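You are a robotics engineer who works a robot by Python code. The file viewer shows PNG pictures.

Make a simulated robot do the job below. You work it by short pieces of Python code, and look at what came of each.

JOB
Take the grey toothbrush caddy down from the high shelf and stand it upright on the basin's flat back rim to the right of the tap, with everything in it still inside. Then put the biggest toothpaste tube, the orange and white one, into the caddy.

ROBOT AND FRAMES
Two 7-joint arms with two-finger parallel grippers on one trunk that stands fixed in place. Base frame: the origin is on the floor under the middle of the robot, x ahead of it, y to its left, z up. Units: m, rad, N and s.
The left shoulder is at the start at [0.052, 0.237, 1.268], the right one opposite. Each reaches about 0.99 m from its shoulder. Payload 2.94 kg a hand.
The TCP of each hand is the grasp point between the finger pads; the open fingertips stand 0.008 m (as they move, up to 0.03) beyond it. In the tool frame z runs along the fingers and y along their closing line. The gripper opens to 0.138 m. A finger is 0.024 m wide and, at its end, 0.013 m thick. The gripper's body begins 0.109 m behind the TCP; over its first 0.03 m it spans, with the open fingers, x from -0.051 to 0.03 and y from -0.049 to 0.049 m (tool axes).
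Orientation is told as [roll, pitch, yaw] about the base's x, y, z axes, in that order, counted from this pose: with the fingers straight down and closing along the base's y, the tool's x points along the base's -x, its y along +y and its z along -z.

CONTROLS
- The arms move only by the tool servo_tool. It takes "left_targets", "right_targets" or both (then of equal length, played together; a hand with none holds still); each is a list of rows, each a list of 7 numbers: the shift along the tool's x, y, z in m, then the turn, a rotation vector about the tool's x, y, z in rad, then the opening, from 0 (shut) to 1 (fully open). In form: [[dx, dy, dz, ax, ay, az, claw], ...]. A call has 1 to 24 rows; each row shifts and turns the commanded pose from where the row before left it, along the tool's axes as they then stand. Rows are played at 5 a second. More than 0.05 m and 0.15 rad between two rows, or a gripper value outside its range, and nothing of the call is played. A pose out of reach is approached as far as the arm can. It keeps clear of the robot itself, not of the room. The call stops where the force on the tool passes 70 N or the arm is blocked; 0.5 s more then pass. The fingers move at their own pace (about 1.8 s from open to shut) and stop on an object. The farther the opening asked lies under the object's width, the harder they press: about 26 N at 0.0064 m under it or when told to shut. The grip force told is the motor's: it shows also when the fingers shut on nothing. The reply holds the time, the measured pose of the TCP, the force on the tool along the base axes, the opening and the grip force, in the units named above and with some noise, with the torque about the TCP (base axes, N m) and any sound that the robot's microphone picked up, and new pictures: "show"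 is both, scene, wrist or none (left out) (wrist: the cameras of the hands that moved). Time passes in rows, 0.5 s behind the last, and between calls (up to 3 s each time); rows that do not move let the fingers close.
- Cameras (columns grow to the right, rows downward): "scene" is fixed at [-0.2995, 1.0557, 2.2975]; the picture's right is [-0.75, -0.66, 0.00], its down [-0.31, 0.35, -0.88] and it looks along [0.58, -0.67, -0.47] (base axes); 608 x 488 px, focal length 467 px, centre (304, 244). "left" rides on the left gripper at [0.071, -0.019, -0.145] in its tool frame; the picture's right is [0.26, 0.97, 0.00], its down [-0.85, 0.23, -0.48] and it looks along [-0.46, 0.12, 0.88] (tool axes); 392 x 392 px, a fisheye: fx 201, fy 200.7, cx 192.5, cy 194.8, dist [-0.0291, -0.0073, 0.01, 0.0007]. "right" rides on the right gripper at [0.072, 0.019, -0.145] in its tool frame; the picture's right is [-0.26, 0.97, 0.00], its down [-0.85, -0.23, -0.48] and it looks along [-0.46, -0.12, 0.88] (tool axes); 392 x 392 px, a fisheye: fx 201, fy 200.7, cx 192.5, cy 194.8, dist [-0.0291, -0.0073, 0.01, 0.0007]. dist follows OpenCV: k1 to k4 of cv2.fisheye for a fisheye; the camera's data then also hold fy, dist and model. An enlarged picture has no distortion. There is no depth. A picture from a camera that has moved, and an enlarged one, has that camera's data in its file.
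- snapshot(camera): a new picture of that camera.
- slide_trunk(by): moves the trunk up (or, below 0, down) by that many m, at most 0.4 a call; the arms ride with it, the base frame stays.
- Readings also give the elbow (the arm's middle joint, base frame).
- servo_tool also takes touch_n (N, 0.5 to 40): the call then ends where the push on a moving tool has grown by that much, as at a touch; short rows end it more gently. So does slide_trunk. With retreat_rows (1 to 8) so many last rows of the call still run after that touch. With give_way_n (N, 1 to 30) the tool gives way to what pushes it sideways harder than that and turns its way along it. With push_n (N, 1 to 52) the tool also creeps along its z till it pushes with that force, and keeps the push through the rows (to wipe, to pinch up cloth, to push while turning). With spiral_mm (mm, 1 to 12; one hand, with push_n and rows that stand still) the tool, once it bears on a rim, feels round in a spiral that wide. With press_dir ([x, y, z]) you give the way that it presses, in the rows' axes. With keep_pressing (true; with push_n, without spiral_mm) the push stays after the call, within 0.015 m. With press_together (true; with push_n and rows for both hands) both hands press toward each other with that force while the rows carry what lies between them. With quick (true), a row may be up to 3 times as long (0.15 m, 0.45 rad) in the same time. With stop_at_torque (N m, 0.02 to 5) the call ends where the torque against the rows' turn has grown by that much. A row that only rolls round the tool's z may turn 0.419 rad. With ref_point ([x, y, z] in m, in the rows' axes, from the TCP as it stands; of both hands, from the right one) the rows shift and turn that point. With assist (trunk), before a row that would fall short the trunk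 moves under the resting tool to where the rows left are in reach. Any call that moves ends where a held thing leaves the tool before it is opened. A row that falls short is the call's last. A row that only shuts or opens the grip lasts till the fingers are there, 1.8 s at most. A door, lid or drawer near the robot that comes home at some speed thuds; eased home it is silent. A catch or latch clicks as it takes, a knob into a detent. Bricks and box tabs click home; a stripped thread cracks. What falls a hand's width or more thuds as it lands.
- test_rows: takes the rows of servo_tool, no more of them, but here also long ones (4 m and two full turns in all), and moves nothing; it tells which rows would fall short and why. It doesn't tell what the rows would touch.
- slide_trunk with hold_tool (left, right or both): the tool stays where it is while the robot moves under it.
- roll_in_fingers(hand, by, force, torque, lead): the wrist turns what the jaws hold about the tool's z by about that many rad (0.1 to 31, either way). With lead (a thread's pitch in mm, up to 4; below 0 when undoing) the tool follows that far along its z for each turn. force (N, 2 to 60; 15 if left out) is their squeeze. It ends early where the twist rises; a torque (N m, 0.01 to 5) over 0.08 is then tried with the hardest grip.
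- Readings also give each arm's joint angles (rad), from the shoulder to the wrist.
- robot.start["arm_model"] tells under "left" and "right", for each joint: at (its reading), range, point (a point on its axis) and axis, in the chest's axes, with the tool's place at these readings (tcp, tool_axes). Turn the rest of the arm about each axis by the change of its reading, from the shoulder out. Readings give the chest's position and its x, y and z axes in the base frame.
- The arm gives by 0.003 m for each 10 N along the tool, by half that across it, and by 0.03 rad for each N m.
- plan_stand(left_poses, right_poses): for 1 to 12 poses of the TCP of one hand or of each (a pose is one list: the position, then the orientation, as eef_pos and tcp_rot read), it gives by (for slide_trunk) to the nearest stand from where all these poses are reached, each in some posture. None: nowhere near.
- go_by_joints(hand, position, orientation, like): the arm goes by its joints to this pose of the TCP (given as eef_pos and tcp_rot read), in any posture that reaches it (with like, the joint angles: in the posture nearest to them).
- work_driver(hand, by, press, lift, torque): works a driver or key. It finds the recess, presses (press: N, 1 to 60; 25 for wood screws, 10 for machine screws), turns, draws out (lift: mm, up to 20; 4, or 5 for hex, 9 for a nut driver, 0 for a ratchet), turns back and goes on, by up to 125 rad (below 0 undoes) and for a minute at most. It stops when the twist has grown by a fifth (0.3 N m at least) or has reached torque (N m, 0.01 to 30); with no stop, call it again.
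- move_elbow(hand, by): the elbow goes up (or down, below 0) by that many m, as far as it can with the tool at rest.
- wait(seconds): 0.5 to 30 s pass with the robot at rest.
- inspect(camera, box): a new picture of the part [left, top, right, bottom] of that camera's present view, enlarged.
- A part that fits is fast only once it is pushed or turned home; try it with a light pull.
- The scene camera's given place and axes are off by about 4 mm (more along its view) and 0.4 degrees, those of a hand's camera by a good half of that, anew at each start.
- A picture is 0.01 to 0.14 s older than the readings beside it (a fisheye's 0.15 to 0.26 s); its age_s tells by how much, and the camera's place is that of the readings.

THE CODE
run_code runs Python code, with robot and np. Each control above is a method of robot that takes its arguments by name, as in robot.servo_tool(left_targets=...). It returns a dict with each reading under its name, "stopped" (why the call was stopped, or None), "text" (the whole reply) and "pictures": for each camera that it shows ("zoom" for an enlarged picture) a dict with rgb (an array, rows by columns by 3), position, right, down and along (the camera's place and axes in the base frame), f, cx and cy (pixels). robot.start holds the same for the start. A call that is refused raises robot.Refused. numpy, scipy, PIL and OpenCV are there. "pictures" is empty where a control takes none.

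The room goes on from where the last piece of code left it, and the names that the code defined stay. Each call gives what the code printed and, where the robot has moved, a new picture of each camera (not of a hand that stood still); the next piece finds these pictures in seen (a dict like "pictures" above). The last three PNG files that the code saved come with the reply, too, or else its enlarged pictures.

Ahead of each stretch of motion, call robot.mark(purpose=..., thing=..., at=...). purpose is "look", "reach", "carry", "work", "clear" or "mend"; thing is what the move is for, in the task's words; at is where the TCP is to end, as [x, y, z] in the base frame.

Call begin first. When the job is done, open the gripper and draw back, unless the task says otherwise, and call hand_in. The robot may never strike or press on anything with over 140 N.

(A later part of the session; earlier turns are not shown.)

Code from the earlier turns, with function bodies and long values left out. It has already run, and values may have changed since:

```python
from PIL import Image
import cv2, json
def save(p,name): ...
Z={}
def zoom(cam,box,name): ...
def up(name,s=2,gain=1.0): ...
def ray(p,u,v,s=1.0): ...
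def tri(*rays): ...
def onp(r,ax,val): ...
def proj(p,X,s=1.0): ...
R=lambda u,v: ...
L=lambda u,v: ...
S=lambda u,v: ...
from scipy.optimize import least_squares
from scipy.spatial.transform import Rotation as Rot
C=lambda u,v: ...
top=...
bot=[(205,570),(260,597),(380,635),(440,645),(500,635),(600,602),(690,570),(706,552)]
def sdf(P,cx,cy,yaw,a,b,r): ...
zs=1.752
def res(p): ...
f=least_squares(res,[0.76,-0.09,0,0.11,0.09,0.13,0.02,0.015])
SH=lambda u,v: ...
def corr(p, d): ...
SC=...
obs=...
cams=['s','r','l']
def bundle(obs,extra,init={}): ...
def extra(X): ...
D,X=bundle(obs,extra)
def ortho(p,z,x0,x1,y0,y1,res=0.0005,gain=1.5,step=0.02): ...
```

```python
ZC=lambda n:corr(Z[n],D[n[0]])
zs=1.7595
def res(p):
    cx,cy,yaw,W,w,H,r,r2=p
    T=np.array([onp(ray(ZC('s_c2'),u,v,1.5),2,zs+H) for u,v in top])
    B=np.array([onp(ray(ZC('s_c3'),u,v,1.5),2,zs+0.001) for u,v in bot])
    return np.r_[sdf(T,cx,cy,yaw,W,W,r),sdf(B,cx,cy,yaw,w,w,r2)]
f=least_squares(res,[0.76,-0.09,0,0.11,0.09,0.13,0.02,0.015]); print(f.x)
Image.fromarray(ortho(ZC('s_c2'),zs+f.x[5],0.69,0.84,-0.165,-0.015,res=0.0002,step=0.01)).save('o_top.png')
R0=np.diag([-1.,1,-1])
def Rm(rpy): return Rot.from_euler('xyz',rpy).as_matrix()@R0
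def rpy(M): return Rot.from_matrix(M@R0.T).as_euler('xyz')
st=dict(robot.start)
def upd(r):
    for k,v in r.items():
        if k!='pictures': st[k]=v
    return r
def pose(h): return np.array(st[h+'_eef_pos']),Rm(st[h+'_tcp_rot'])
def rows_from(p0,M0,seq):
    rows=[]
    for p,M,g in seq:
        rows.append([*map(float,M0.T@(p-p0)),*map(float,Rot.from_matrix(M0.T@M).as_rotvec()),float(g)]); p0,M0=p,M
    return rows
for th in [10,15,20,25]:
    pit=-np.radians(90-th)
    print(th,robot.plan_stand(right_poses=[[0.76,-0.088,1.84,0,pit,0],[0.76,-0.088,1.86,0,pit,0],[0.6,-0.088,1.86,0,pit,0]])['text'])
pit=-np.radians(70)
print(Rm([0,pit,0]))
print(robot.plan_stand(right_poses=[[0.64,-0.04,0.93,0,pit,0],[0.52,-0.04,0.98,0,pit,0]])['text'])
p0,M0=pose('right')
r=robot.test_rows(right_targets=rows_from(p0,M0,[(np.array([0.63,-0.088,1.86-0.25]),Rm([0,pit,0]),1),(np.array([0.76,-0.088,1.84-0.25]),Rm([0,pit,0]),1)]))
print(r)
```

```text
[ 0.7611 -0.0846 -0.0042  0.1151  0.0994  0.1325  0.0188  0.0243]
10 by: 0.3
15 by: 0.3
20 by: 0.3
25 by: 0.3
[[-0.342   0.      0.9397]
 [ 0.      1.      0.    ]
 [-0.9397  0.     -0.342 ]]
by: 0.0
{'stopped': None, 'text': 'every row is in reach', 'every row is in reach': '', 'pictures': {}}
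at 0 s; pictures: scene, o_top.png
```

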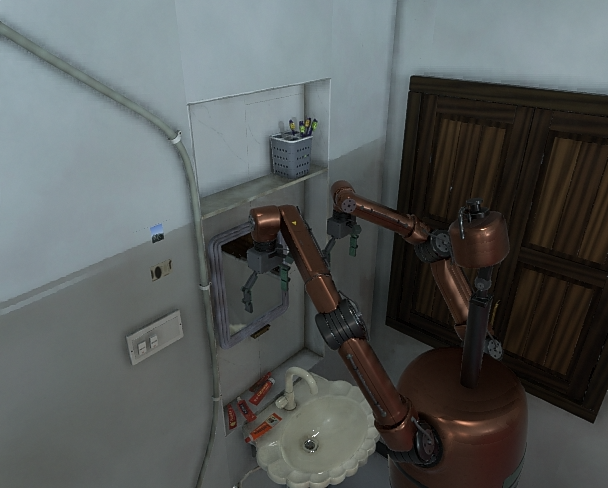

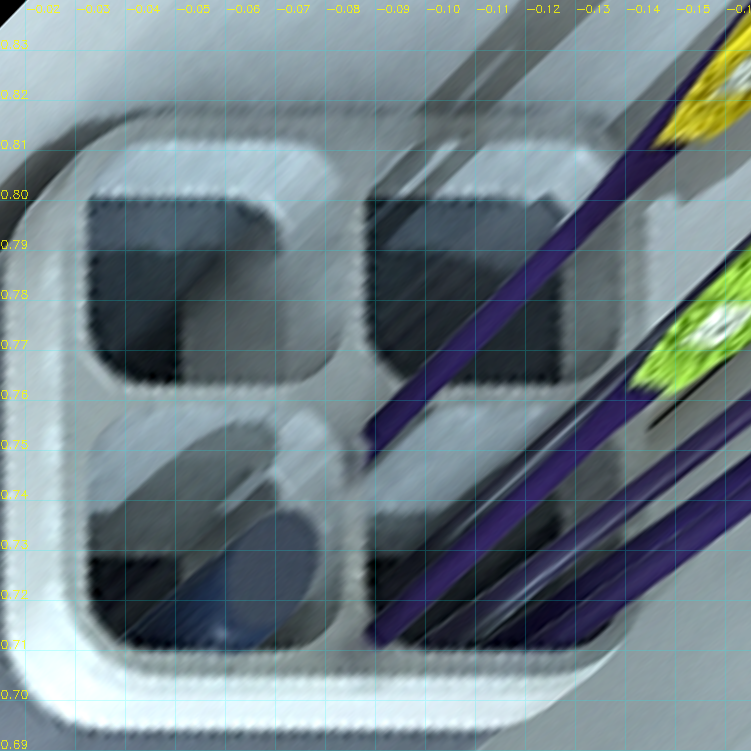

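```python
from scipy.spatial.transform import Slerp
from scipy.interpolate import PchipInterpolator
def path(h,wps,g=None,vs=0.04,va=0.12,g0=None,start=None,ease=True,n=None):
    p0,M0=start or pose(h)
    if g0 is None: g0=G[h]
    P=[p0]+[np.array(w[0],float) for w in wps]; Ms=[M0]
    for w in wps: Ms.append(Ms[-1] if w[1] is None else w[1])
    gs=[g0]
    for w in wps: gs.append(w[2] if len(w)>2 else gs[-1])
    d=[max(np.linalg.norm(P[i+1]-P[i])/vs,Rot.from_matrix(Ms[i].T@Ms[i+1]).magnitude()/va,1e-3) for i in range(len(wps))]
    t=np.r_[0,np.cumsum(d)]
    fp=PchipInterpolator(t,np.array(P)); fr=Slerp(t,Rot.from_matrix(np.array(Ms)))
    N=n or max(2,int(np.ceil(t[-1]+(2 if ease else 0))))
    w=np.ones(N)
    if ease:
        w=np.minimum(1,np.minimum(np.arange(1,N+1),np.arange(N,0,-1))/3)
    s=np.minimum(np.cumsum(w)/w.sum()*t[-1],t[-1])
    seq=[(fp(x),fr(x).as_matrix(),np.interp(x,t,gs)) for x in s]
    return rows_from(p0,M0,seq)
G={'left':1.0,'right':1.0}
def rep(r,hs=('left','right')):
    print('stopped:',r['stopped'],'t',r.get('t'))
    for h in hs:
        print(h,*[r.get(h+'_'+k) for k in ['eef_pos','tcp_rot','force','torque','grip_width','finger_force','joint angles','elbow']])
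    print({k:v for k,v in r.items() if not k.startswith(('left_','right_')) and k not in('text','pictures','stopped','t')})
def go(h,rows,**kw):
    r=upd(robot.servo_tool(**{h+'_targets':rows},**kw)); G[h]=rows[-1][6]; rep(r,(h,)); return r
MC=Rm([0,-np.radians(72),0])
robot.mark(purpose='reach',thing='grey toothbrush caddy',at=[0.76,-0.085,1.84])
r=upd(robot.slide_trunk(by=0.28)); rep(r)
rows=path('right',[([0.63,-0.085,1.86],MC)])
print(len(rows),robot.test_rows(right_targets=rows)['text'])
if r['stopped'] is None and 'every row' in robot.test_rows(right_targets=rows)['text']:
    go('right',rows)
```

```text
stopped: None t 3.9
left [0.5562, 0.2497, 1.7769] [-0.002, -0.007, 0.002] [1.0, -0.4, 0.3] [0.02, -0.01, 0.03] 0.1379 0.1 [2.583, 0.609, -2.562, 0.634, 2.862, -2.012, 0.225] [0.2464, 0.2432, 1.858]
right [0.5581, -0.1157, 1.7464] [-0.001, 0.002, 0.001] [0.0, -0.3, -0.3] [-0.01, 0.0, 0.01] 0.1378 0.1 [2.435, 0.651, -1.752, 0.829, 2.409, -2.011, 0.73] [0.2727, -0.253, 1.834]
{'trunk travel left (down, up)': [-0.681, 0.053], 'chest position': [0.0011, -0.0002, 1.5109], 'chest axes': [[1.0, 0.0, -0.0014], [0.0, 1.0, -0.0001], [0.0014, 0.0001, 1.0]]}
13 every row is in reach
stopped: None t 7.1
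right [0.63, -0.0844, 1.8613] [0.007, -1.264, -0.011] [-0.3, -0.2, -0.6] [-0.03, 0.02, 0.02] 0.1378 0.1 [2.637, 1.016, -1.89, 1.813, 1.325, -1.093, 1.454] [0.1869, -0.3726, 1.8638]
{"right joints allow a turn about the tool's z of": [1.571, -4.363], 'trunk travel left (down, up)': [-0.681, 0.053], 'chest position': [0.0002, -0.0002, 1.5107], 'chest axes': [[1.0, 0.0, -0.001], [0.0, 1.0, 0.0], [0.001, 0.0, 1.0]]}
at 7 s; pictures: scene, right, left
```

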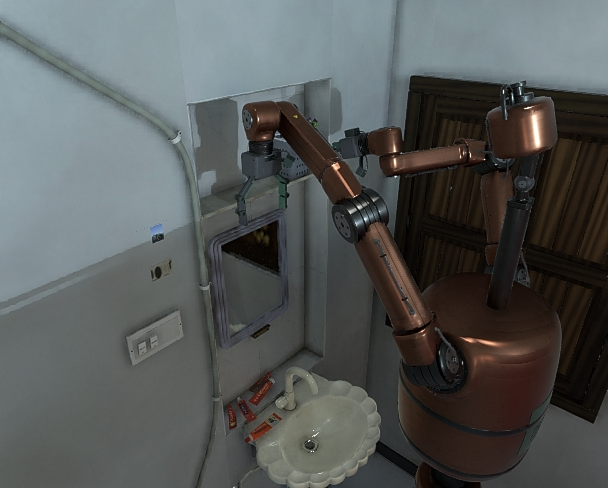

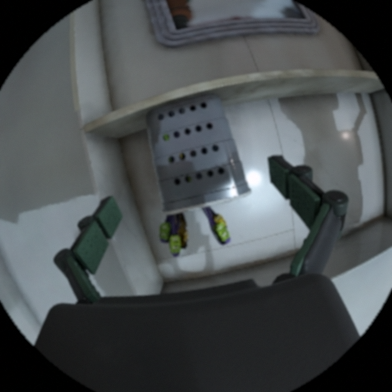

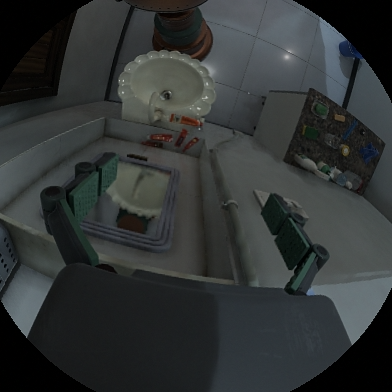

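```python
def rsq(cx,cy,z,W,r,yaw=0,n=8):
    P=[]
    for k,(sx,sy) in enumerate([(1,1),(-1,1),(-1,-1),(1,-1)]):
        for a in np.linspace(k*np.pi/2,(k+1)*np.pi/2,n):
            P.append([sx*(W/2-r)+r*np.cos(a),sy*(W/2-r)+r*np.sin(a)])
    P=np.array(P+[P[0]]); c,s=np.cos(yaw),np.sin(yaw)
    return np.c_[cx+c*P[:,0]-s*P[:,1],cy+s*P[:,0]+c*P[:,1],np.full(len(P),z)]
def overlay(name,curves,s=2.5,gain=1.3,p=None):
    p=p or ZC(name)
    im=cv2.resize(np.clip(p['rgb']*gain,0,255).astype(np.uint8),None,fx=s,fy=s,interpolation=cv2.INTER_CUBIC)
    for c in curves:
        uv=proj(p,c,s)
        if len(uv)==1: cv2.circle(im,tuple(int(x) for x in uv[0]),3,(255,0,255),-1)
        else: cv2.polylines(im,[np.round(uv*16).astype(np.int32)],False,(0,255,0),1,cv2.LINE_AA,4)
    Image.fromarray(im).save(name+'.png')
zoom('right',[75,70,275,270],'r_c')
overlay('r_c',[rsq(.7611,-.0846,1.892,.115,.019),rsq(.7611,-.0846,1.7595,.099,.022),np.array([[.704,-.214,1.7595],[.704,.1,1.7595]]),np.array([[.704,-.214,1.6],[.704,-.214,2.06]])])
```

```text
r_c (392, 392, 3) {'position': array([ 0.4688, -0.0647,  1.8359]), 'right': array([0.0821, 0.9646, 0.2505]), 'down': array([-0.1956, -0.2309,  0.9532]), 'along': array([ 0.9773, -0.1271,  0.1697]), 'f': 293.0, 'cx': 238.9, 'cy': 255.6, 'age_s': 0.211}
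at 7 s; pictures: r_c.png
```

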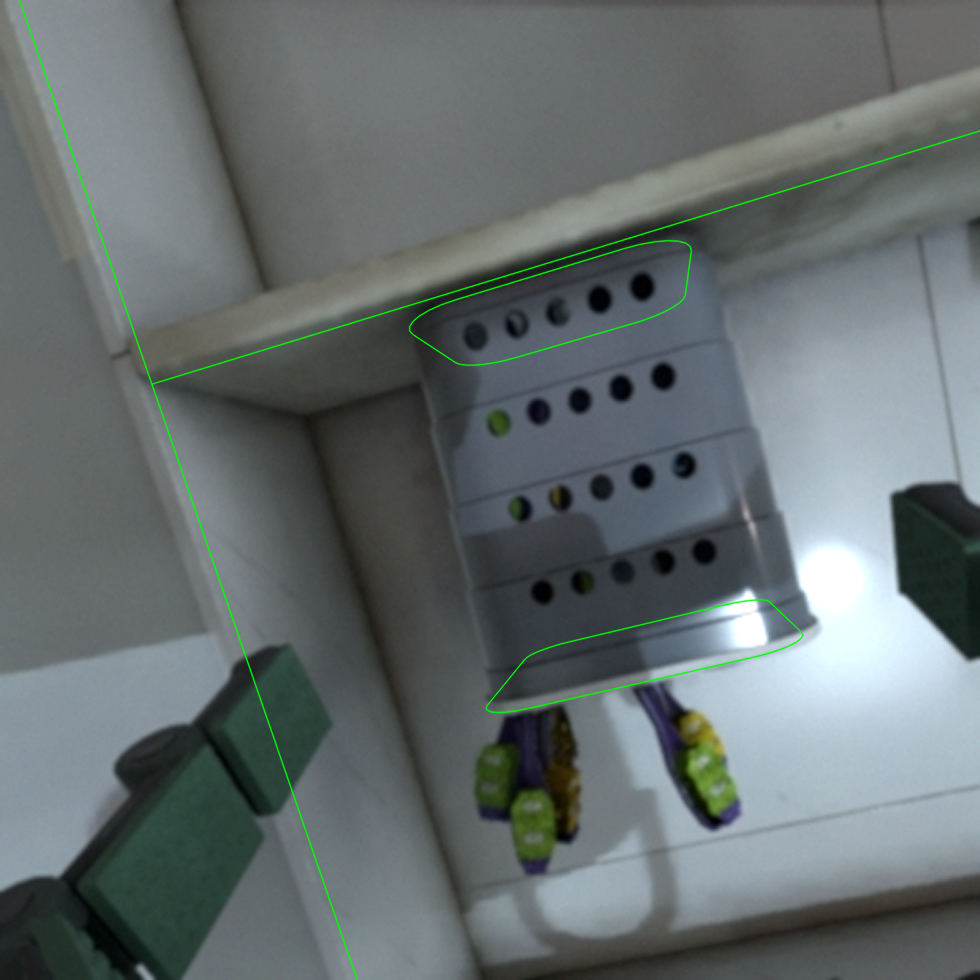

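```python
SC['r_c']=2.5
hs=[(543,231),(620,205),(696,181),(539,347),(691,296),(531,571),(606,543),(681,516)]
hr=[(704,551),(622,571),(542,591),(683,465),(520,509),(642,286),(558,311),(475,336)]
for i,(a,b) in enumerate(zip(hs,hr)): obs['h%d'%i]=[('s_c3',*a),('r_c',*b)]
obs['shFR']=[('s_shelf',992,610),('r_c',150,377)]
D,X=bundle(obs,extra); print(D)
for k in X: print(k,X[k])
zs=X['shFR'][2]
f=least_squares(res,[0.76,-0.09,0,0.11,0.09,0.13,0.02,0.015]); print(f.x)
```

```text
cost 22.43302875380875 171
{'s': array([-0.0016,  0.0011,  0.0007,  0.0018, -0.002 ,  0.0002]), 'r': array([-0.    , -0.001 ,  0.0008,  0.0044,  0.002 , -0.0031]), 'l': array([-0.001 ,  0.0008,  0.001 , -0.0025, -0.004 , -0.0016])}
drain [0.5309 0.0756 0.7001]
capend [0.6313 0.3184 0.8744]
crimpF [0.6116 0.1491 0.8653]
crimpB [0.6583 0.1465 0.8572]
lab1 [0.6158 0.2029 0.8594]
lab2 [0.6533 0.2028 0.8618]
basinBR [ 0.7038 -0.1209  0.8512]
ledgeFL [0.7043 0.3508 0.8724]
ledgeBL [0.8162 0.3507 0.8731]
ledgeBR [ 0.8146 -0.2136  0.8728]
ledgeFR [ 0.705  -0.2147  0.8728]
gable c1 [0.7223 0.1776 0.8731]
gable c2 [0.7635 0.1866 0.8784]
hes c1 [0.674  0.2238 0.8815]
hes c2 [0.6841 0.2538 0.8746]
paz c1 [0.7027 0.3013 0.8774]
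paz c2 [0.7152 0.3247 0.8744]
topFR [ 0.7052 -0.2145  2.0608]
topFL [0.704 0.35  2.061]
topBR [ 0.815  -0.2132  2.0336]
shFR [ 0.7053 -0.2139  1.758 ]
shFL [0.7039 0.3497 1.7581]
h0 [ 0.7043 -0.0544  1.8553]
h1 [ 0.7049 -0.0812  1.8553]
h2 [ 0.7052 -0.1081  1.8553]
h3 [ 0.7061 -0.0548  1.8278]
h4 [ 0.7068 -0.1084  1.8281]
h5 [ 0.7089 -0.0546  1.7731]
h6 [ 0.7095 -0.0813  1.7729]
h7 [ 0.7101 -0.1086  1.7729]
[ 0.7604 -0.0828 -0.0041  0.1148  0.0994  0.1323  0.0188  0.0244]
at 7 s; pictures: none, as the robot has not moved
```

```python
robot.mark(purpose='reach',thing='grey toothbrush caddy',at=[0.756,-0.0815,1.836])
r=go('right',path('right',[([0.69,-0.0815,1.846],MC),([0.756,-0.0815,1.836],MC)],vs=0.022))
if r['stopped'] is None and np.linalg.norm(r['right_force'])<4:
    r=go('right',[[0,0,0,0,0,0,0.85],[0,0,0,0,0,0,0.70],[0,0,0,0,0,0,0.70]])
```

```text
stopped: None t 9.3
right [0.7563, -0.0818, 1.835] [-0.008, -1.254, 0.012] [0.3, 0.4, 0.3] [0.0, 0.01, 0.04] 0.1378 0.1 [2.445, 0.843, -1.927, 1.471, 1.293, -0.918, 1.339] [0.2573, -0.325, 1.8345]
{"right joints allow a turn about the tool's z of": [1.745, -4.363], 'trunk travel left (down, up)': [-0.681, 0.053], 'chest position': [0.0004, -0.0001, 1.5102], 'chest axes': [[1.0, 0.0, -0.0011], [0.0, 1.0, 0.0], [0.0011, 0.0, 1.0]]}
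stopped: None t 10.9
right [0.7558, -0.0813, 1.8353] [-0.011, -1.254, 0.013] [-0.5, 1.1, 0.2] [-0.01, 0.02, 0.0] 0.1101 25.5 [2.445, 0.843, -1.927, 1.471, 1.295, -0.918, 1.337] [0.2573, -0.325, 1.8345]
{"right joints allow a turn about the tool's z of": [1.745, -4.363], 'trunk travel left (down, up)': [-0.681, 0.053], 'chest position': [0.0003, 0.0001, 1.5102], 'chest axes': [[1.0, 0.0001, -0.001], [-0.0001, 1.0, -0.0002], [0.001, 0.0002, 1.0]]}
at 11 s; pictures: scene, right
```

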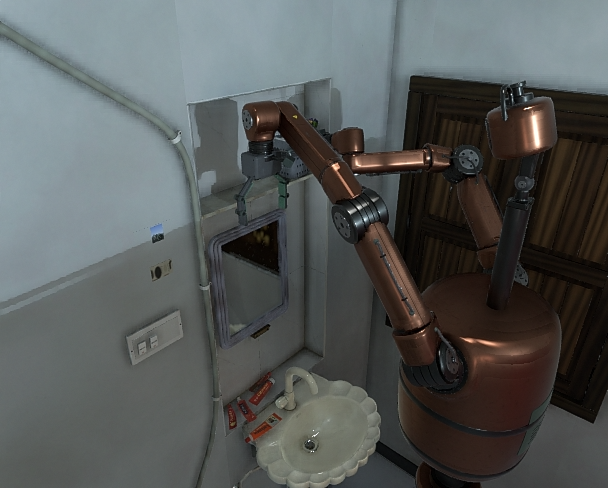

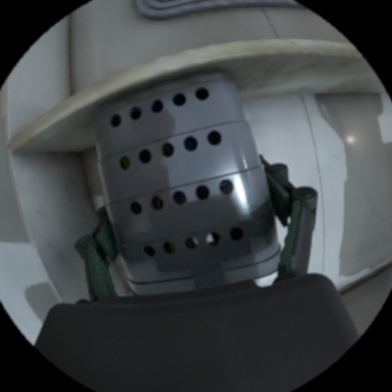

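```python
pg,Mg=pose('right'); grip_pic=seen['right']
robot.mark(purpose='carry',thing='grey toothbrush caddy',at=[0.637,-0.043,0.928])
rows=path('right',[([0.750,-0.0815,1.853],Mg),([0.69,-0.080,1.860],Mg),([0.61,-0.07,1.855],Mg)],vs=0.022)
r=go('right',rows)
```

```text
stopped: None t 14.2
right [0.6099, -0.0715, 1.8576] [-0.006, -1.252, 0.012] [-0.4, 0.4, -0.2] [0.04, -0.01, 0.03] 0.1135 25.4 [2.663, 1.016, -1.878, 1.857, 1.347, -1.121, 1.477] [0.1804, -0.3709, 1.8684]
{"right joints allow a turn about the tool's z of": [1.571, -4.538], 'trunk travel left (down, up)': [-0.681, 0.053], 'chest position': [0.0005, -0.0002, 1.5103], 'chest axes': [[1.0, 0.0, -0.0011], [0.0, 1.0, 0.0], [0.0011, 0.0, 1.0]]}
at 14 s; pictures: scene, right
```

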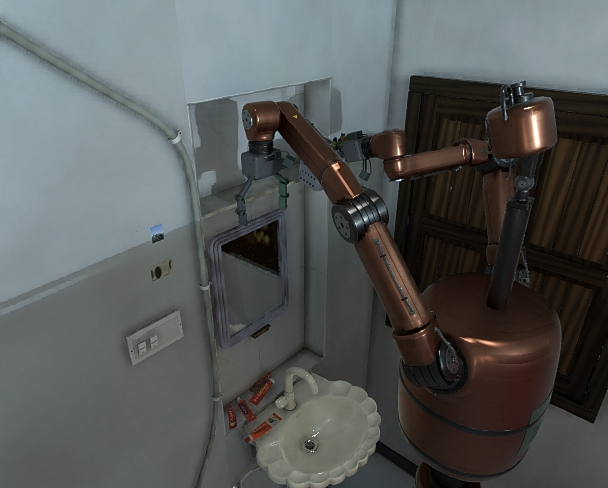

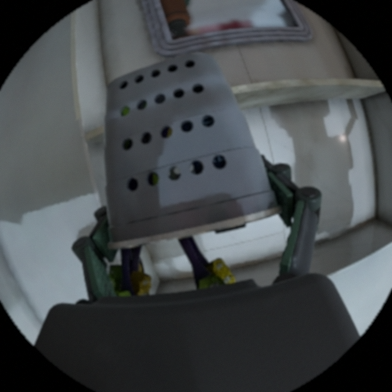

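```python
zoom('right',[70,40,320,310],'r_h'); up('r_h',2.5,1.4)
zoom('scene',[280,115,380,205],'s_h'); up('s_h',2,1.6)
zoom('left',[0,130,130,330],'l_h'); up('l_h',2.5,1.6)
```

```text
r_h (392, 392, 3) {'position': array([ 0.4477, -0.0534,  1.8352]), 'right': array([0.0764, 0.9659, 0.2474]), 'down': array([-0.1843, -0.2301,  0.9555]), 'along': array([ 0.9799, -0.1186,  0.1605]), 'f': 188.8, 'cx': 190.0, 'cy': 240.2, 'age_s': 0.223}
s_h (488, 608, 3) {'position': array([-0.2995,  1.0557,  2.2975]), 'right': array([-0.7526, -0.6585,  0.    ]), 'down': array([-0.3073,  0.3512, -0.8845]), 'along': array([ 0.5824, -0.6656, -0.4666]), 'f': 2530.9, 'cx': 163.0, 'cy': 699.5, 'age_s': 0.038}
l_h (392, 392, 3) {'position': array([0.4827, 0.23  , 1.921 ]), 'right': array([-0.2631,  0.9648, -0.003 ]), 'down': array([0.846 , 0.2322, 0.4799]), 'along': array([ 0.4637,  0.1237, -0.8773]), 'f': 145.9, 'cx': 312.7, 'cy': 78.9, 'age_s': 0.223}
at 14 s; pictures: r_h.png, s_h.png, l_h.png
```

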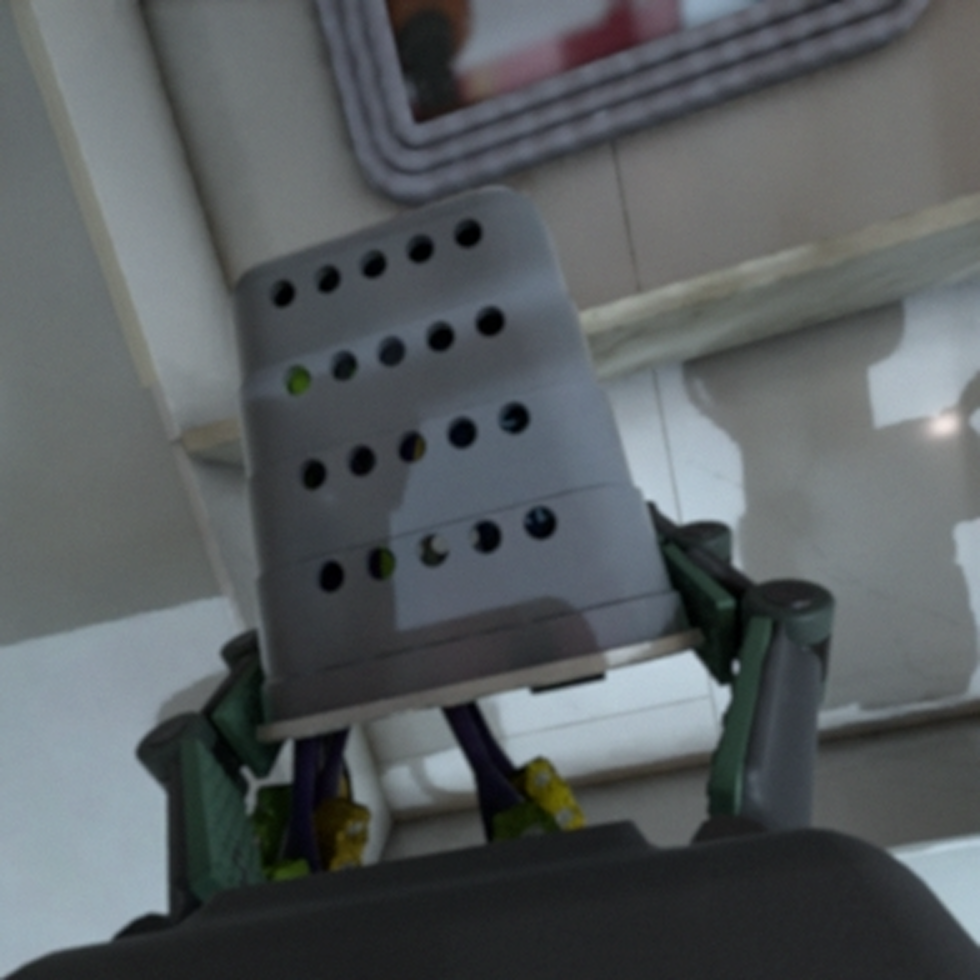

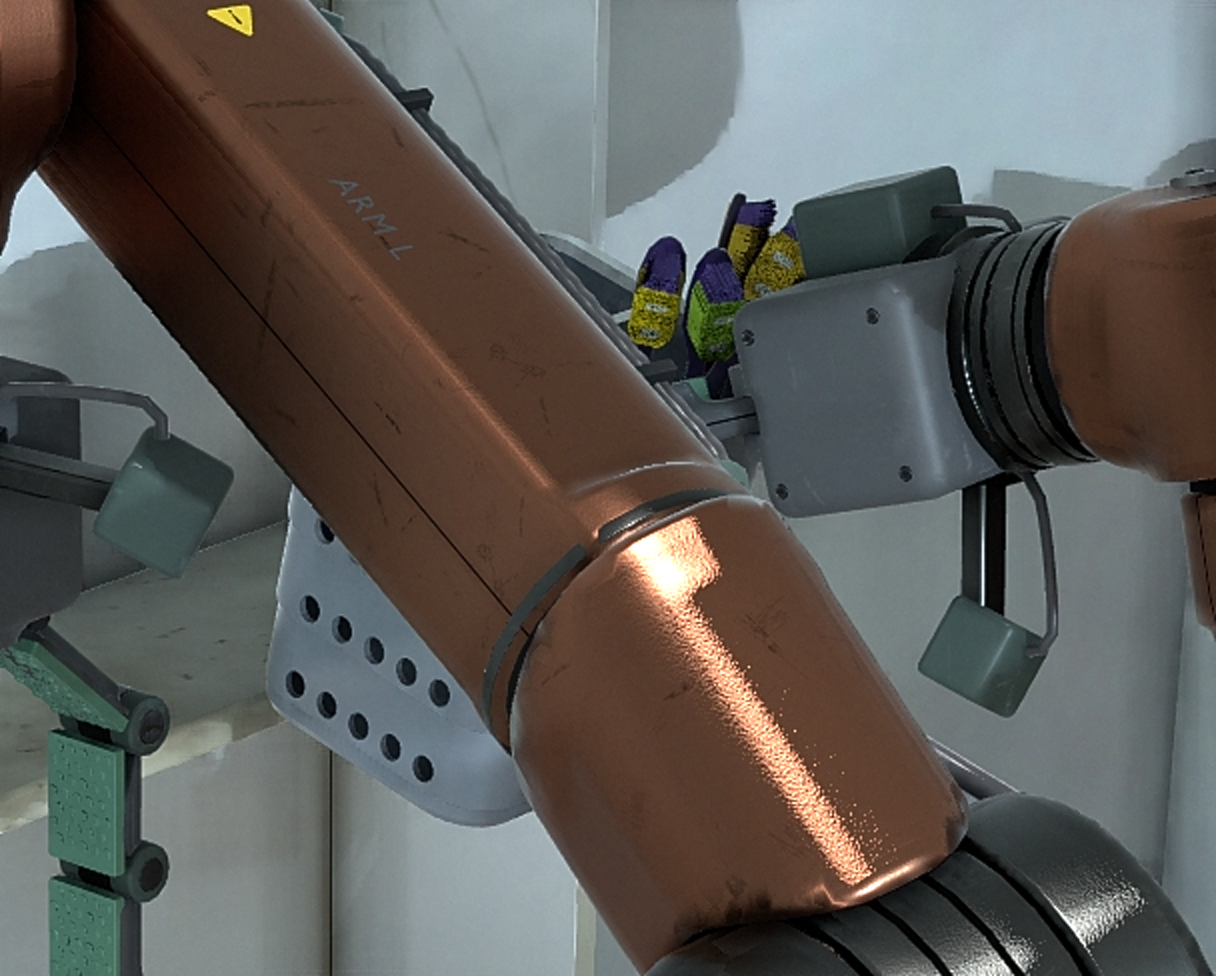

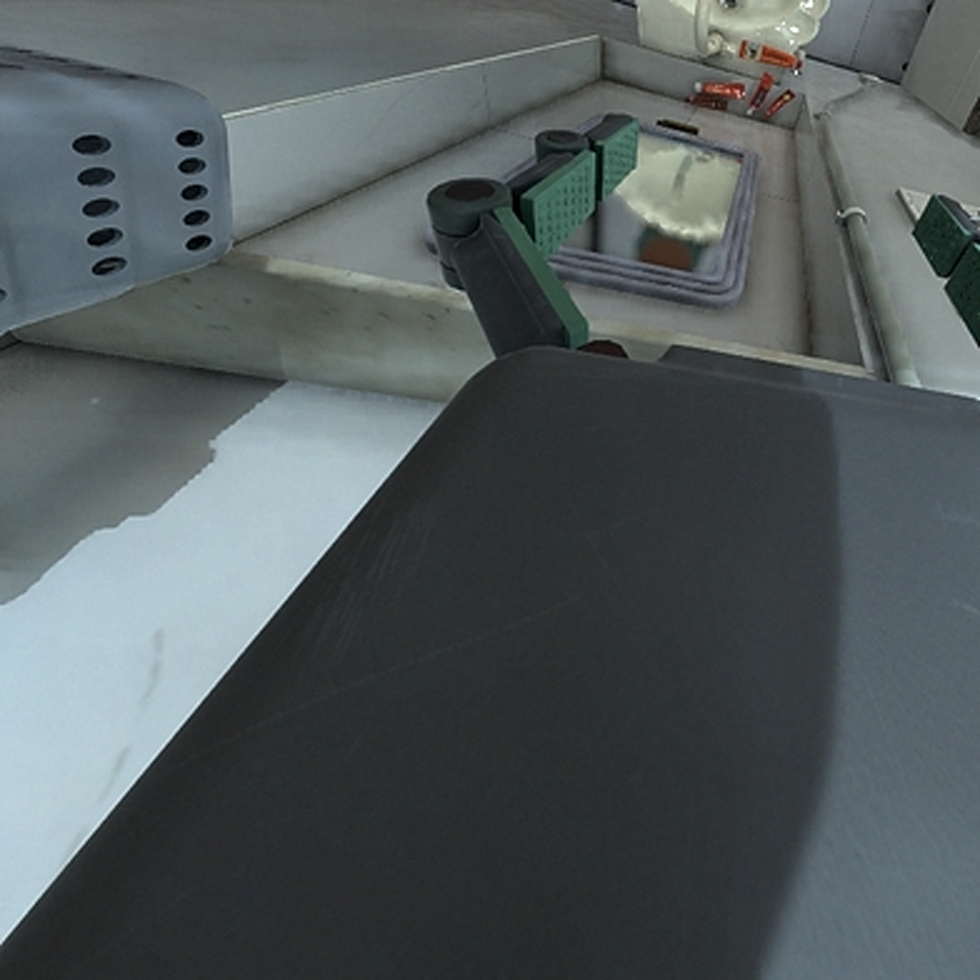

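```python
HZ=[0.015,0.0425,0.070,0.0975]; HW=[0.0500,0.0516,0.0531,0.0547]
def hole(face,row,i):
    a=(i-2)*0.01345
    return {'F':[-HW[row],a,HZ[row]],'L':[a,HW[row],HZ[row]]}[face]
def fitpose(items,x0):
    def f(p):
        M=Rot.from_rotvec(p[3:]).as_matrix(); r=[]
        for pic,s,Xm,uv in items:
            Xw=p[:3]+M@np.array(Xm); 
            r+=list((proj(pic,Xw)[0]-np.array(uv)/s)/pic['f']*np.sqrt(np.linalg.norm(Xw-pic['position']))*1000)
        return r
    s=least_squares(f,x0); return s.x,np.abs(s.fun).max()
rh=[[(283,293),(327,279),(373,264),(420,249),(468,232)],[(298,380),(344,365),(391,351),(440,336),(490,321)],[(314,474),(361,460),(412,447),(462,433),(514,418)],[(331,576),(381,563),(433,550),(485,537),(540,523)]]
itR=[(ZC('r_h'),2.5,hole('F',r_,i),rh[r_][i]) for r_ in range(4) for i in range(5)]
sh=[[(423,768),(391,746),(359,725),(327,704),(295,684)],[(439,692),(406,671),(374,650),(342,629),(310,608)]]
itS=[(ZC('s_h'),2,hole('L',r_,i),sh[r_][i]) for r_ in range(2) for i in range(5)]
for it in (itR,itR+itS):
    x,e=fitpose(it,[0.62,-0.07,1.77,0,-0.3,0]); print(x,np.degrees(x[3:]),e)
p1,M1=pose('right'); Mc=Rot.from_rotvec(x[3:]).as_matrix()
print('TCP in caddy',Mc.T@(p1-x[:3]),'tool z in caddy',Mc.T@M1[:,2])
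print('before',pg-[0.7596,-0.0815,1.758],Mg[:,2])
# pads geometry from start picture of the scene camera (left hand, far finger inner face y=0.2499-0.069)
for n,(u,v) in {'mid top a':(735,415),'mid top b':(772,428),'mid bot a':(735,478),'mid bot b':(772,490),'tip a':(736,540),'tip b':(769,556)}.items():
    print(n,onp(ray(ZC('s_mir'),u,v,2),1,0.2499-0.069)-[0.5554,0.2499,1.4977])
```

```text
[ 0.642  -0.0743  1.7581 -0.0023 -0.2634 -0.0026] [ -0.1325 -15.0895  -0.1493] 1.138151004158962
[ 0.642  -0.0742  1.7577 -0.0025 -0.259   0.0004] [ -0.1437 -14.841    0.0216] 1.2747554333089595
TCP in caddy [-0.0055  0.0024  0.1048] tool z in caddy [ 0.8376  0.0061 -0.5462]
before [-0.0038  0.0002  0.0773] [ 0.9502  0.0014 -0.3115]
mid top a [ 0.0105 -0.069   0.0705]
mid top b [-0.0149 -0.069   0.0729]
mid bot a [ 0.0118 -0.069   0.0329]
mid bot b [-0.014  -0.069   0.0364]
tip a [ 0.0123 -0.069  -0.0048]
tip b [-0.0109 -0.069  -0.0044]
at 14 s; pictures: none, as the robot has not moved
```

```python
a=seen['right']
r=upd(robot.wait(seconds=0.5)); print(r['text'])
b=robot.snapshot(camera='right'); print(b['text']); b=b['pictures']['right']
def darkcent(p,uvs,rad=6):
    g=p['rgb'].astype(float).mean(2); out=[]
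    for u,v in uvs:
        for _ in range(3):
            iu,iv=int(round(u)),int(round(v)); w=g[iv-rad:iv+rad+1,iu-rad:iu+rad+1]
            w=np.clip(np.percentile(w,85)*0.7-w,0,None); yy,xx=np.mgrid[-rad:rad+1,-rad:rad+1]
            if w.sum()==0: break
            u=iu+(w*xx).sum()/w.sum(); v=iv+(w*yy).sum()/w.sum()
        out.append((u+.5,v+.5))
    return np.array(out)
tr=[(190,63),(123,86),(208,121),(128,144),(219,161),(133,184)]
print(darkcent(a,tr),darkcent(b,tr)-darkcent(a,tr))
Image.fromarray(cv2.resize(np.hstack([grip_pic['rgb'],b['rgb']]),None,fx=2,fy=2,interpolation=cv2.INTER_CUBIC)).save('cmp.png')
```

```text
t: 14.7
left_eef_pos: [0.5568, 0.2498, 1.7762]
left_tcp_rot: [-0.002, -0.007, 0.002]
left_force: [-0.1, -0.4, 0.9]
left_mean force: [0.19, 0.04, -0.12]
left_torque: [-0.02, 0.01, 0.02]
left_grip_width: 0.1379
left_finger_force: 0.1
left_joint angles: [2.587, 0.611, -2.562, 0.642, 2.862, -2.007, 0.227]
left_elbow: [0.2432, 0.2424, 1.8595]
right_eef_pos: [0.6099, -0.0716, 1.8577]
right_tcp_rot: [-0.005, -1.252, 0.012]
right_force: [0.2, 0.0, 0.0]
right_mean force: [-0.05, 0.01, 0.17]
right_torque: [0.01, 0.0, -0.03]
right_grip_width: 0.1135
right_finger_force: 26.1
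right_joint angles: [2.663, 1.016, -1.876, 1.857, 1.347, -1.121, 1.477]
right_elbow: [0.1804, -0.3709, 1.8684]
trunk travel left (down, up): [-0.681, 0.053]
chest position: [0.0006, -0.0002, 1.5103]
chest axes: [[1.0, 0.0, -0.0012], [0.0, 1.0, 0.0], [0.0012, 0.0, 1.0]]
taken
[[190.0286  64.1761]
 [124.0002  85.2821]
 [208.6436 121.2543]
 [127.8484 144.542 ]
 [219.8853 163.0442]
 [133.0563 184.6871]] [[-0.0008 -0.0012]
 [ 0.006  -0.0384]
 [ 0.0266 -0.0057]
 [ 0.0002 -0.0045]
 [-0.0012 -0.0006]
 [ 0.01   -0.0085]]
at 15 s; pictures: scene, cmp.png
```

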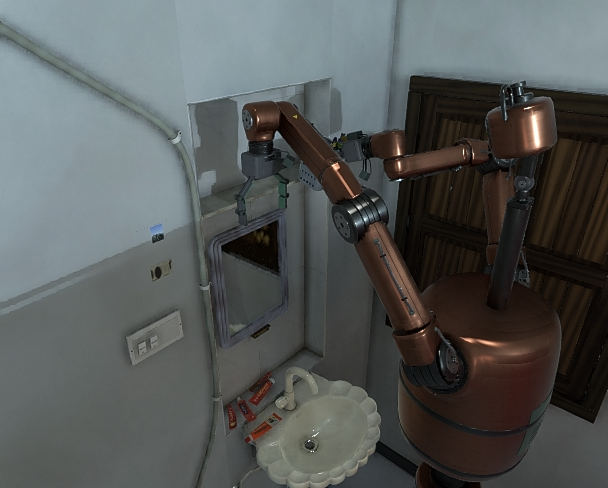

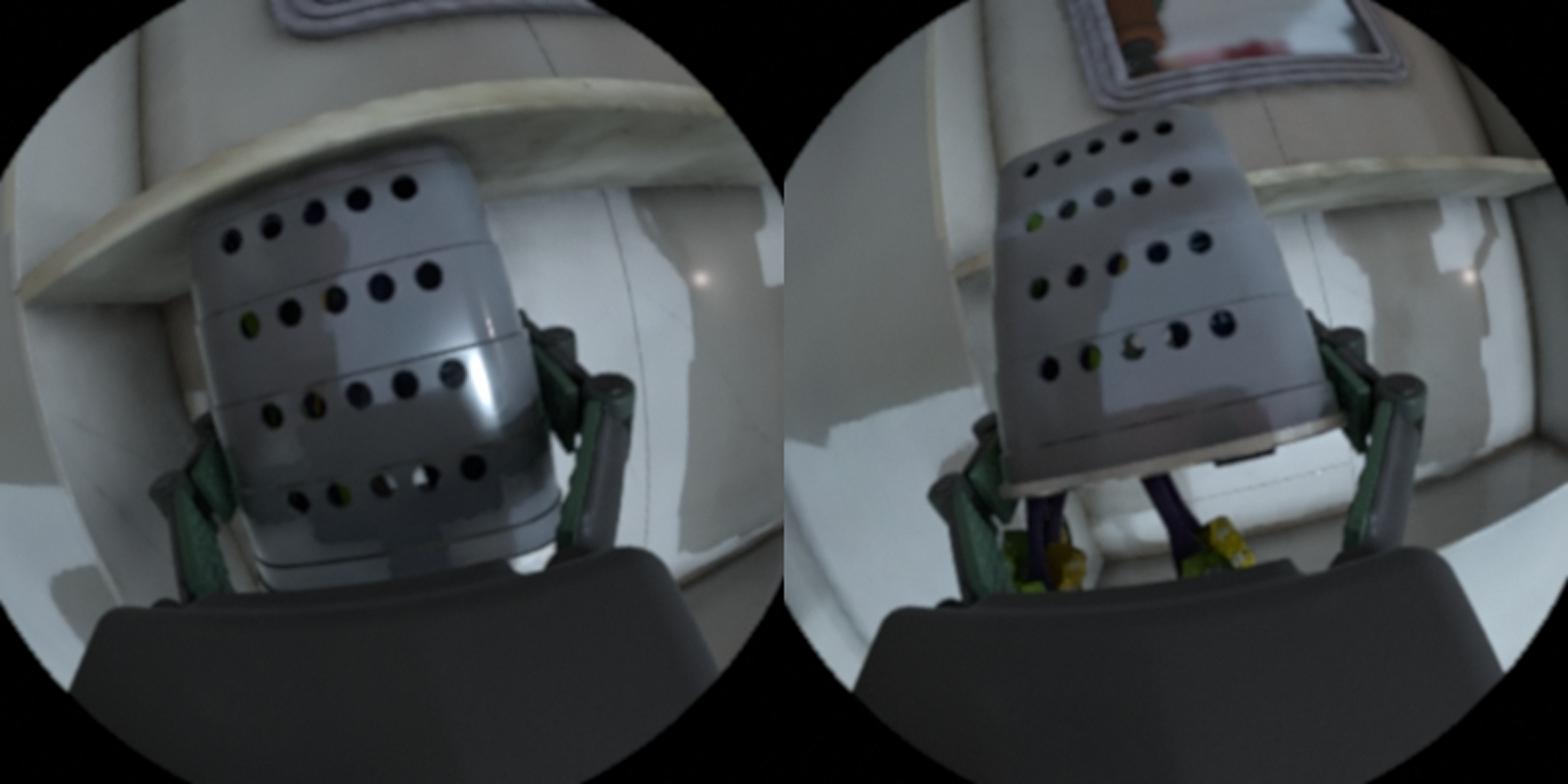

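```python
zoom('scene',[278,145,333,200],'s_h2'); up('s_h2',2,1.8)
zoom('left',[0,205,70,310],'l_h2'); up('l_h2',2.5,1.7)
xc=x.copy()
def cadcurves(x):
    M=Rot.from_rotvec(x[3:]).as_matrix()
    return [x[:3]+c@M.T for c in (rsq(0,0,0.1323,.116,.019),rsq(0,0,0,.097,.02))]
overlay('r_h',cadcurves(xc)+[np.array([[.705,-.214,1.758],[.705,.1,1.758]])])
```

```text
s_h2 (488, 608, 3) {'position': array([-0.2995,  1.0557,  2.2975]), 'right': array([-0.7526, -0.6585,  0.    ]), 'down': array([-0.3073,  0.3512, -0.8845]), 'along': array([ 0.5824, -0.6656, -0.4666]), 'f': 4141.5, 'cx': 290.7, 'cy': 878.4, 'age_s': 0.013}
l_h2 (392, 392, 3) {'position': array([0.4828, 0.23  , 1.9209]), 'right': array([-0.2631,  0.9648, -0.003 ]), 'down': array([0.846 , 0.2322, 0.4799]), 'along': array([ 0.4637,  0.1237, -0.8773]), 'f': 188.0, 'cx': 402.9, 'cy': -11.3, 'age_s': 0.231}
at 15 s; pictures: s_h2.png, l_h2.png, r_h.png
```

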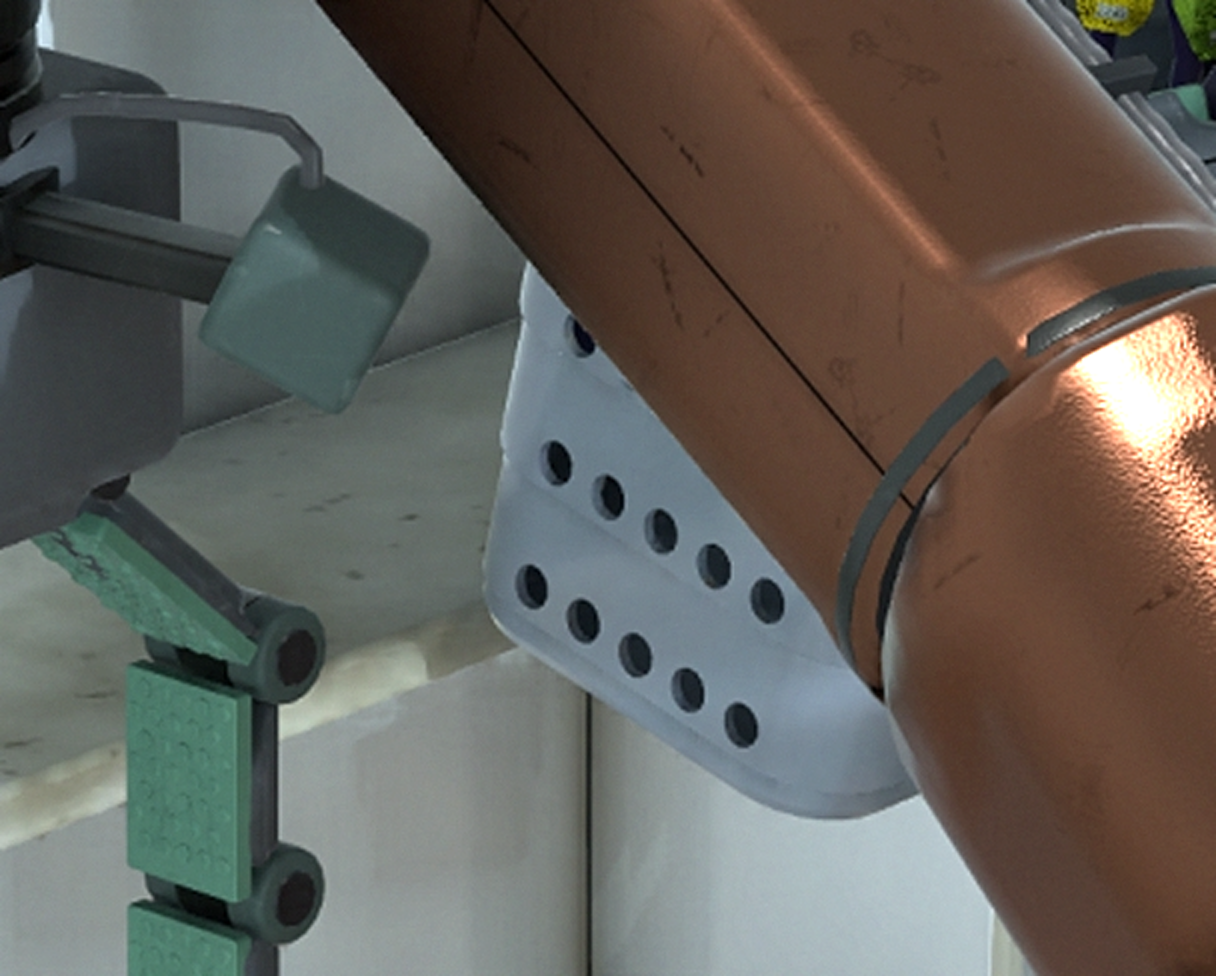

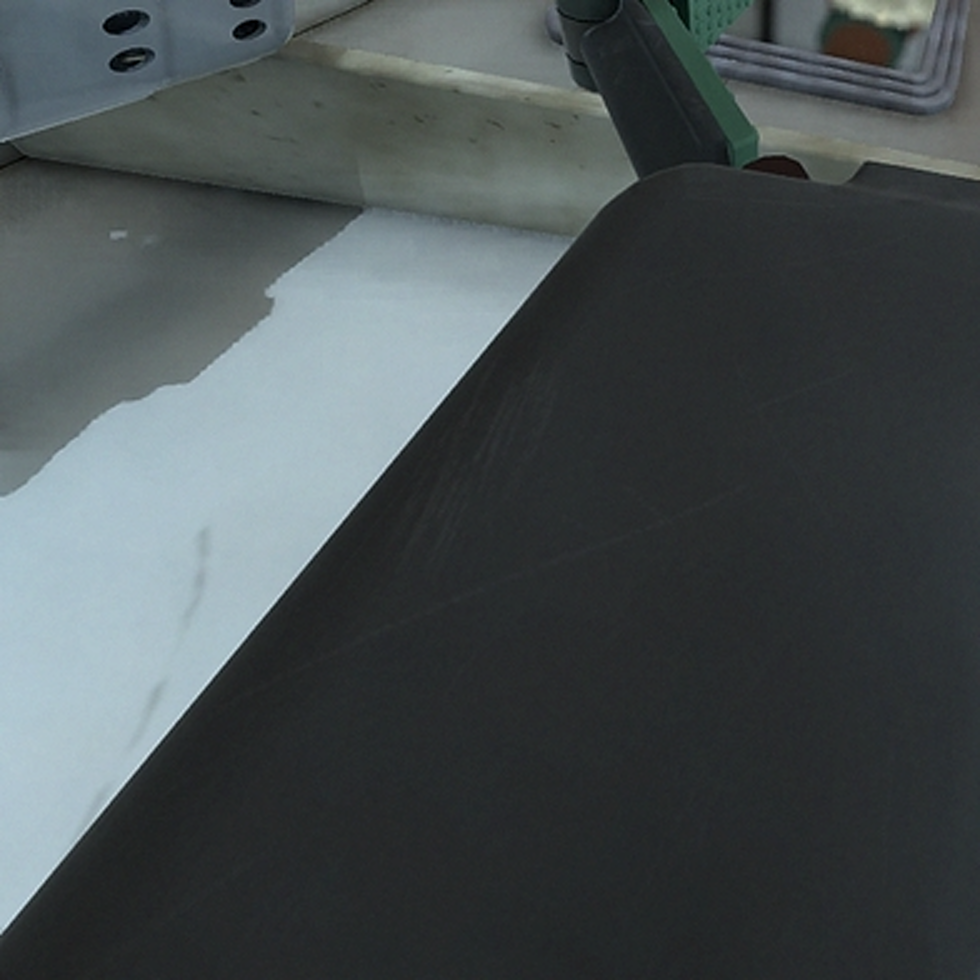

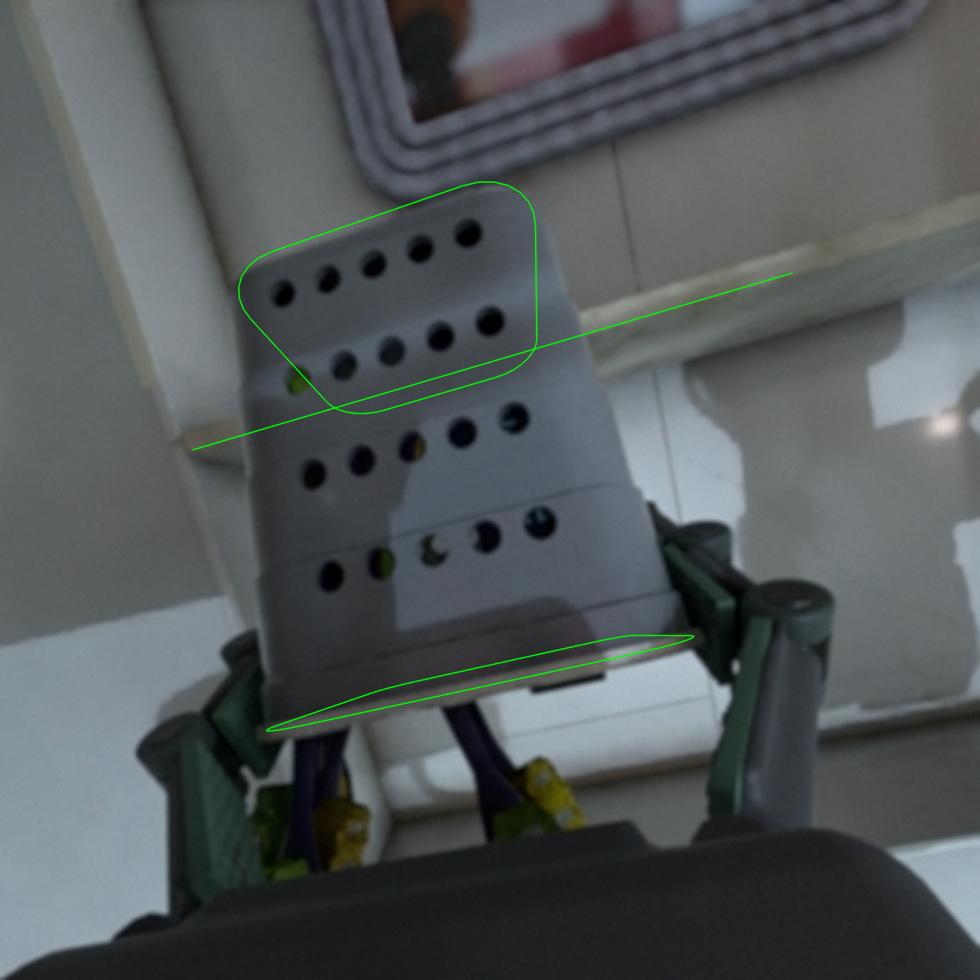

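```python
p1,M1=pose('right'); Mc=Rot.from_rotvec(xc[3:]).as_matrix()
MU=Mc.T@M1; print(rpy(MU))
robot.mark(purpose='mend',thing='grey toothbrush caddy, tilted in the fingers',at=[0.61,-0.066,1.80])
r=go('right',path('right',[([0.607,-0.070,1.85],Slerp([0,1],Rot.from_matrix([M1,MU]))(0.6).as_matrix()),([0.61,-0.066,1.80],MU)],vs=0.015,va=0.04))
c=robot.snapshot(camera='right')['pictures']['right']
print(darkcent(c,tr)-darkcent(a,tr))
```

```text
[ 0.0051 -0.993   0.0025]
stopped: None t 17.3
right [0.6095, -0.0645, 1.7991] [0.008, -0.994, -0.007] [0.3, 0.0, 0.0] [0.02, 0.0, 0.03] 0.1135 25.8 [2.623, 0.965, -1.834, 1.772, 1.63, -1.183, 1.337] [0.1938, -0.3547, 1.8644]
{"right joints allow a turn about the tool's z of": [1.571, -4.189], 'trunk travel left (down, up)': [-0.681, 0.053], 'chest position': [0.0005, 0.0003, 1.5104], 'chest axes': [[1.0, 0.0, -0.0011], [0.0, 1.0, -0.0001], [0.0011, 0.0001, 1.0]]}
[[-0.0443  0.0059]
 [-0.1041 -0.116 ]
 [-0.443  -0.0491]
 [ 0.0036 -0.0146]
 [-0.3039 -0.1628]
 [-0.9125 -0.1205]]
at 17 s; pictures: scene, right
```

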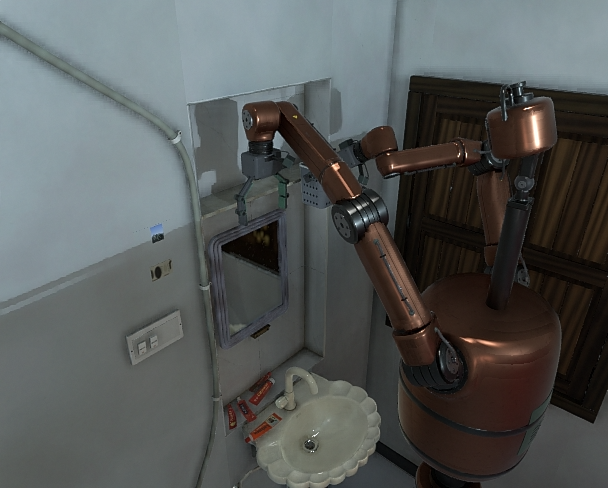

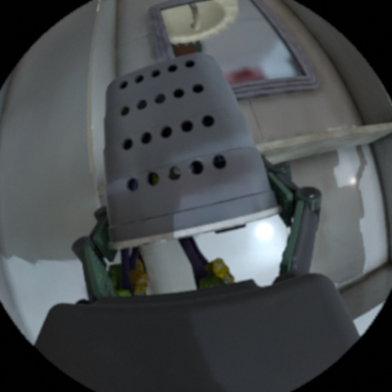

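```python
def tubegrip(a,b):
    a,b=np.radians([a,b])
    z=np.cos(a)*np.array([np.sin(b),0,-np.cos(b)])+np.sin(a)*np.array([0,-1,0])
    y=-np.array([np.cos(b),0,np.sin(b)])
    return np.stack([np.cross(y,z),y,z],1)
Mt=tubegrip(42,15); print(Mt)
Mi=Rot.from_euler('z',-45,degrees=True).as_matrix()@Rot.from_euler('x',90,degrees=True).as_matrix()@Mt; print(Mi)
print(robot.plan_stand(left_poses=[[0.632,0.285,0.88,*rpy(Mt)],[0.665,-0.02,1.02,*rpy(Mi)],[0.665,-0.02,1.2,*rpy(Mi)]])['text'])
print(robot.plan_stand(right_poses=[[0.636,-0.042,0.95,*rpy(MU)],[0.53,-0.15,1.03,*rpy(MU)]])['text'])
AM=robot.start['arm_model']
def fk(h,q,cp=None,ca=None):
    m=AM[h]; T=np.eye(4); pts=[];axs=[]
    for i in range(7):
        p=np.array(m['point'][i]);ax=np.array(m['axis'][i]);ax=ax/np.linalg.norm(ax)
        pts.append(T[:3,:3]@p+T[:3,3]); axs.append(T[:3,:3]@ax)
        Rr=Rot.from_rotvec(ax*(q[i]-m['at'][i])).as_matrix(); A=np.eye(4);A[:3,:3]=Rr;A[:3,3]=p-Rr@p; T=T@A
    cp=np.array(st['chest position'] if cp is None else cp); ca=np.array(st['chest axes'] if ca is None else ca).T
    return cp+ca@(T[:3,:3]@m['tcp']+T[:3,3]),ca@T[:3,:3]@np.array(m['tool_axes']).T,cp+np.array(pts)@ca.T,np.array(axs)@ca.T
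print(fk('right',st['right_joint angles'])[:2],pose('right'))
def ik(h,p,M,q0,cp=None,ca=None):
    lo,hi=np.array(AM[h]['range']).T; q0=np.clip(q0,lo+1e-3,hi-1e-3)
    def f(q):
        a,b,_,_=fk(h,q,cp,ca); return np.r_[(a-p)*10,Rot.from_matrix(M.T@b).as_rotvec()*3,0.05*(q-q0)]
    s=least_squares(f,q0,bounds=(lo,hi)); return s.x,np.abs(s.fun[:6]).max()
q=np.array(st['right_joint angles'])
for dz in np.arange(0.05,0.6,0.05):
    q,e=ik('right',np.array([0.61,-0.045,1.8-dz]),MU,q); print(round(dz,2),q,round(e,3),fk('right',q)[2][3]-[0,0,1.8-dz])
p0,M0=pose('right')
print(robot.test_rows(right_targets=rows_from(p0,M0,[(np.array([0.61,-0.045,1.8-0.57]),MU,0.7)]))['text'])
```

```text
[[-0.1732 -0.9659  0.1923]
 [-0.7431 -0.     -0.6691]
 [ 0.6463 -0.2588 -0.7178]]
[[-0.5795 -0.5     0.6436]
 [-0.3346  0.866   0.3716]
 [-0.7431 -0.     -0.6691]]
by: -0.3
by: -0.1
(array([ 0.6089, -0.0649,  1.7985]), array([[-0.5456, -0.0014,  0.838 ],
       [ 0.002 ,  1.    ,  0.0029],
       [-0.838 ,  0.0032, -0.5456]])) (array([ 0.6095, -0.0645,  1.7991]), array([[-0.5453,  0.0003,  0.8382],
       [ 0.0038,  1.    ,  0.0021],
       [-0.8382,  0.0044, -0.5453]]))
0.05 [ 2.5907  0.9466 -1.858   1.8759  1.546  -1.1393  1.4724] 0.0 [ 0.2054 -0.3505  0.1122]
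0.1 [ 2.5497  0.9597 -1.8917  1.9924  1.4361 -1.1061  1.6019] 0.0 [ 0.2162 -0.3579  0.1532]
0.15 [ 2.4966  0.9604 -1.9245  2.0886  1.3118 -1.088   1.7314] 0.0 [ 0.231  -0.3618  0.1922]
0.2 [ 2.431   0.9492 -1.9562  2.1648  1.1773 -1.0863  1.8576] 0.0 [ 0.2497 -0.3627  0.2284]
0.25 [ 2.354   0.9266 -1.9876  2.2206  1.0383 -1.1002  1.9765] 0.0 [ 0.2718 -0.3608  0.2611]
0.3 [ 2.268   0.8934 -2.02    2.256   0.9006 -1.1267  2.0847] 0.0 [ 0.2961 -0.3566  0.2896]
0.35 [ 2.1761  0.8508 -2.0542  2.2709  0.769  -1.1613  2.1801] 0.0 [ 0.3211 -0.3503  0.3138]
0.4 [ 2.081   0.8009 -2.0902  2.2655  0.6469 -1.1989  2.2623] 0.0 [ 0.3451 -0.3425  0.3336]
0.45 [ 1.985   0.7457 -2.1274  2.2406  0.5366 -1.2347  2.332 ] 0.0 [ 0.3669 -0.3336  0.3498]
0.5 [ 1.8894  0.6876 -2.1644  2.1968  0.439  -1.2648  2.3907] 0.0 [ 0.3852 -0.3241  0.3629]
0.55 [ 1.795   0.6282 -2.2002  2.1354  0.3543 -1.2861  2.4402] 0.0 [ 0.3993 -0.3144  0.3739]
every row is in reach
at 17 s; pictures: scene
```

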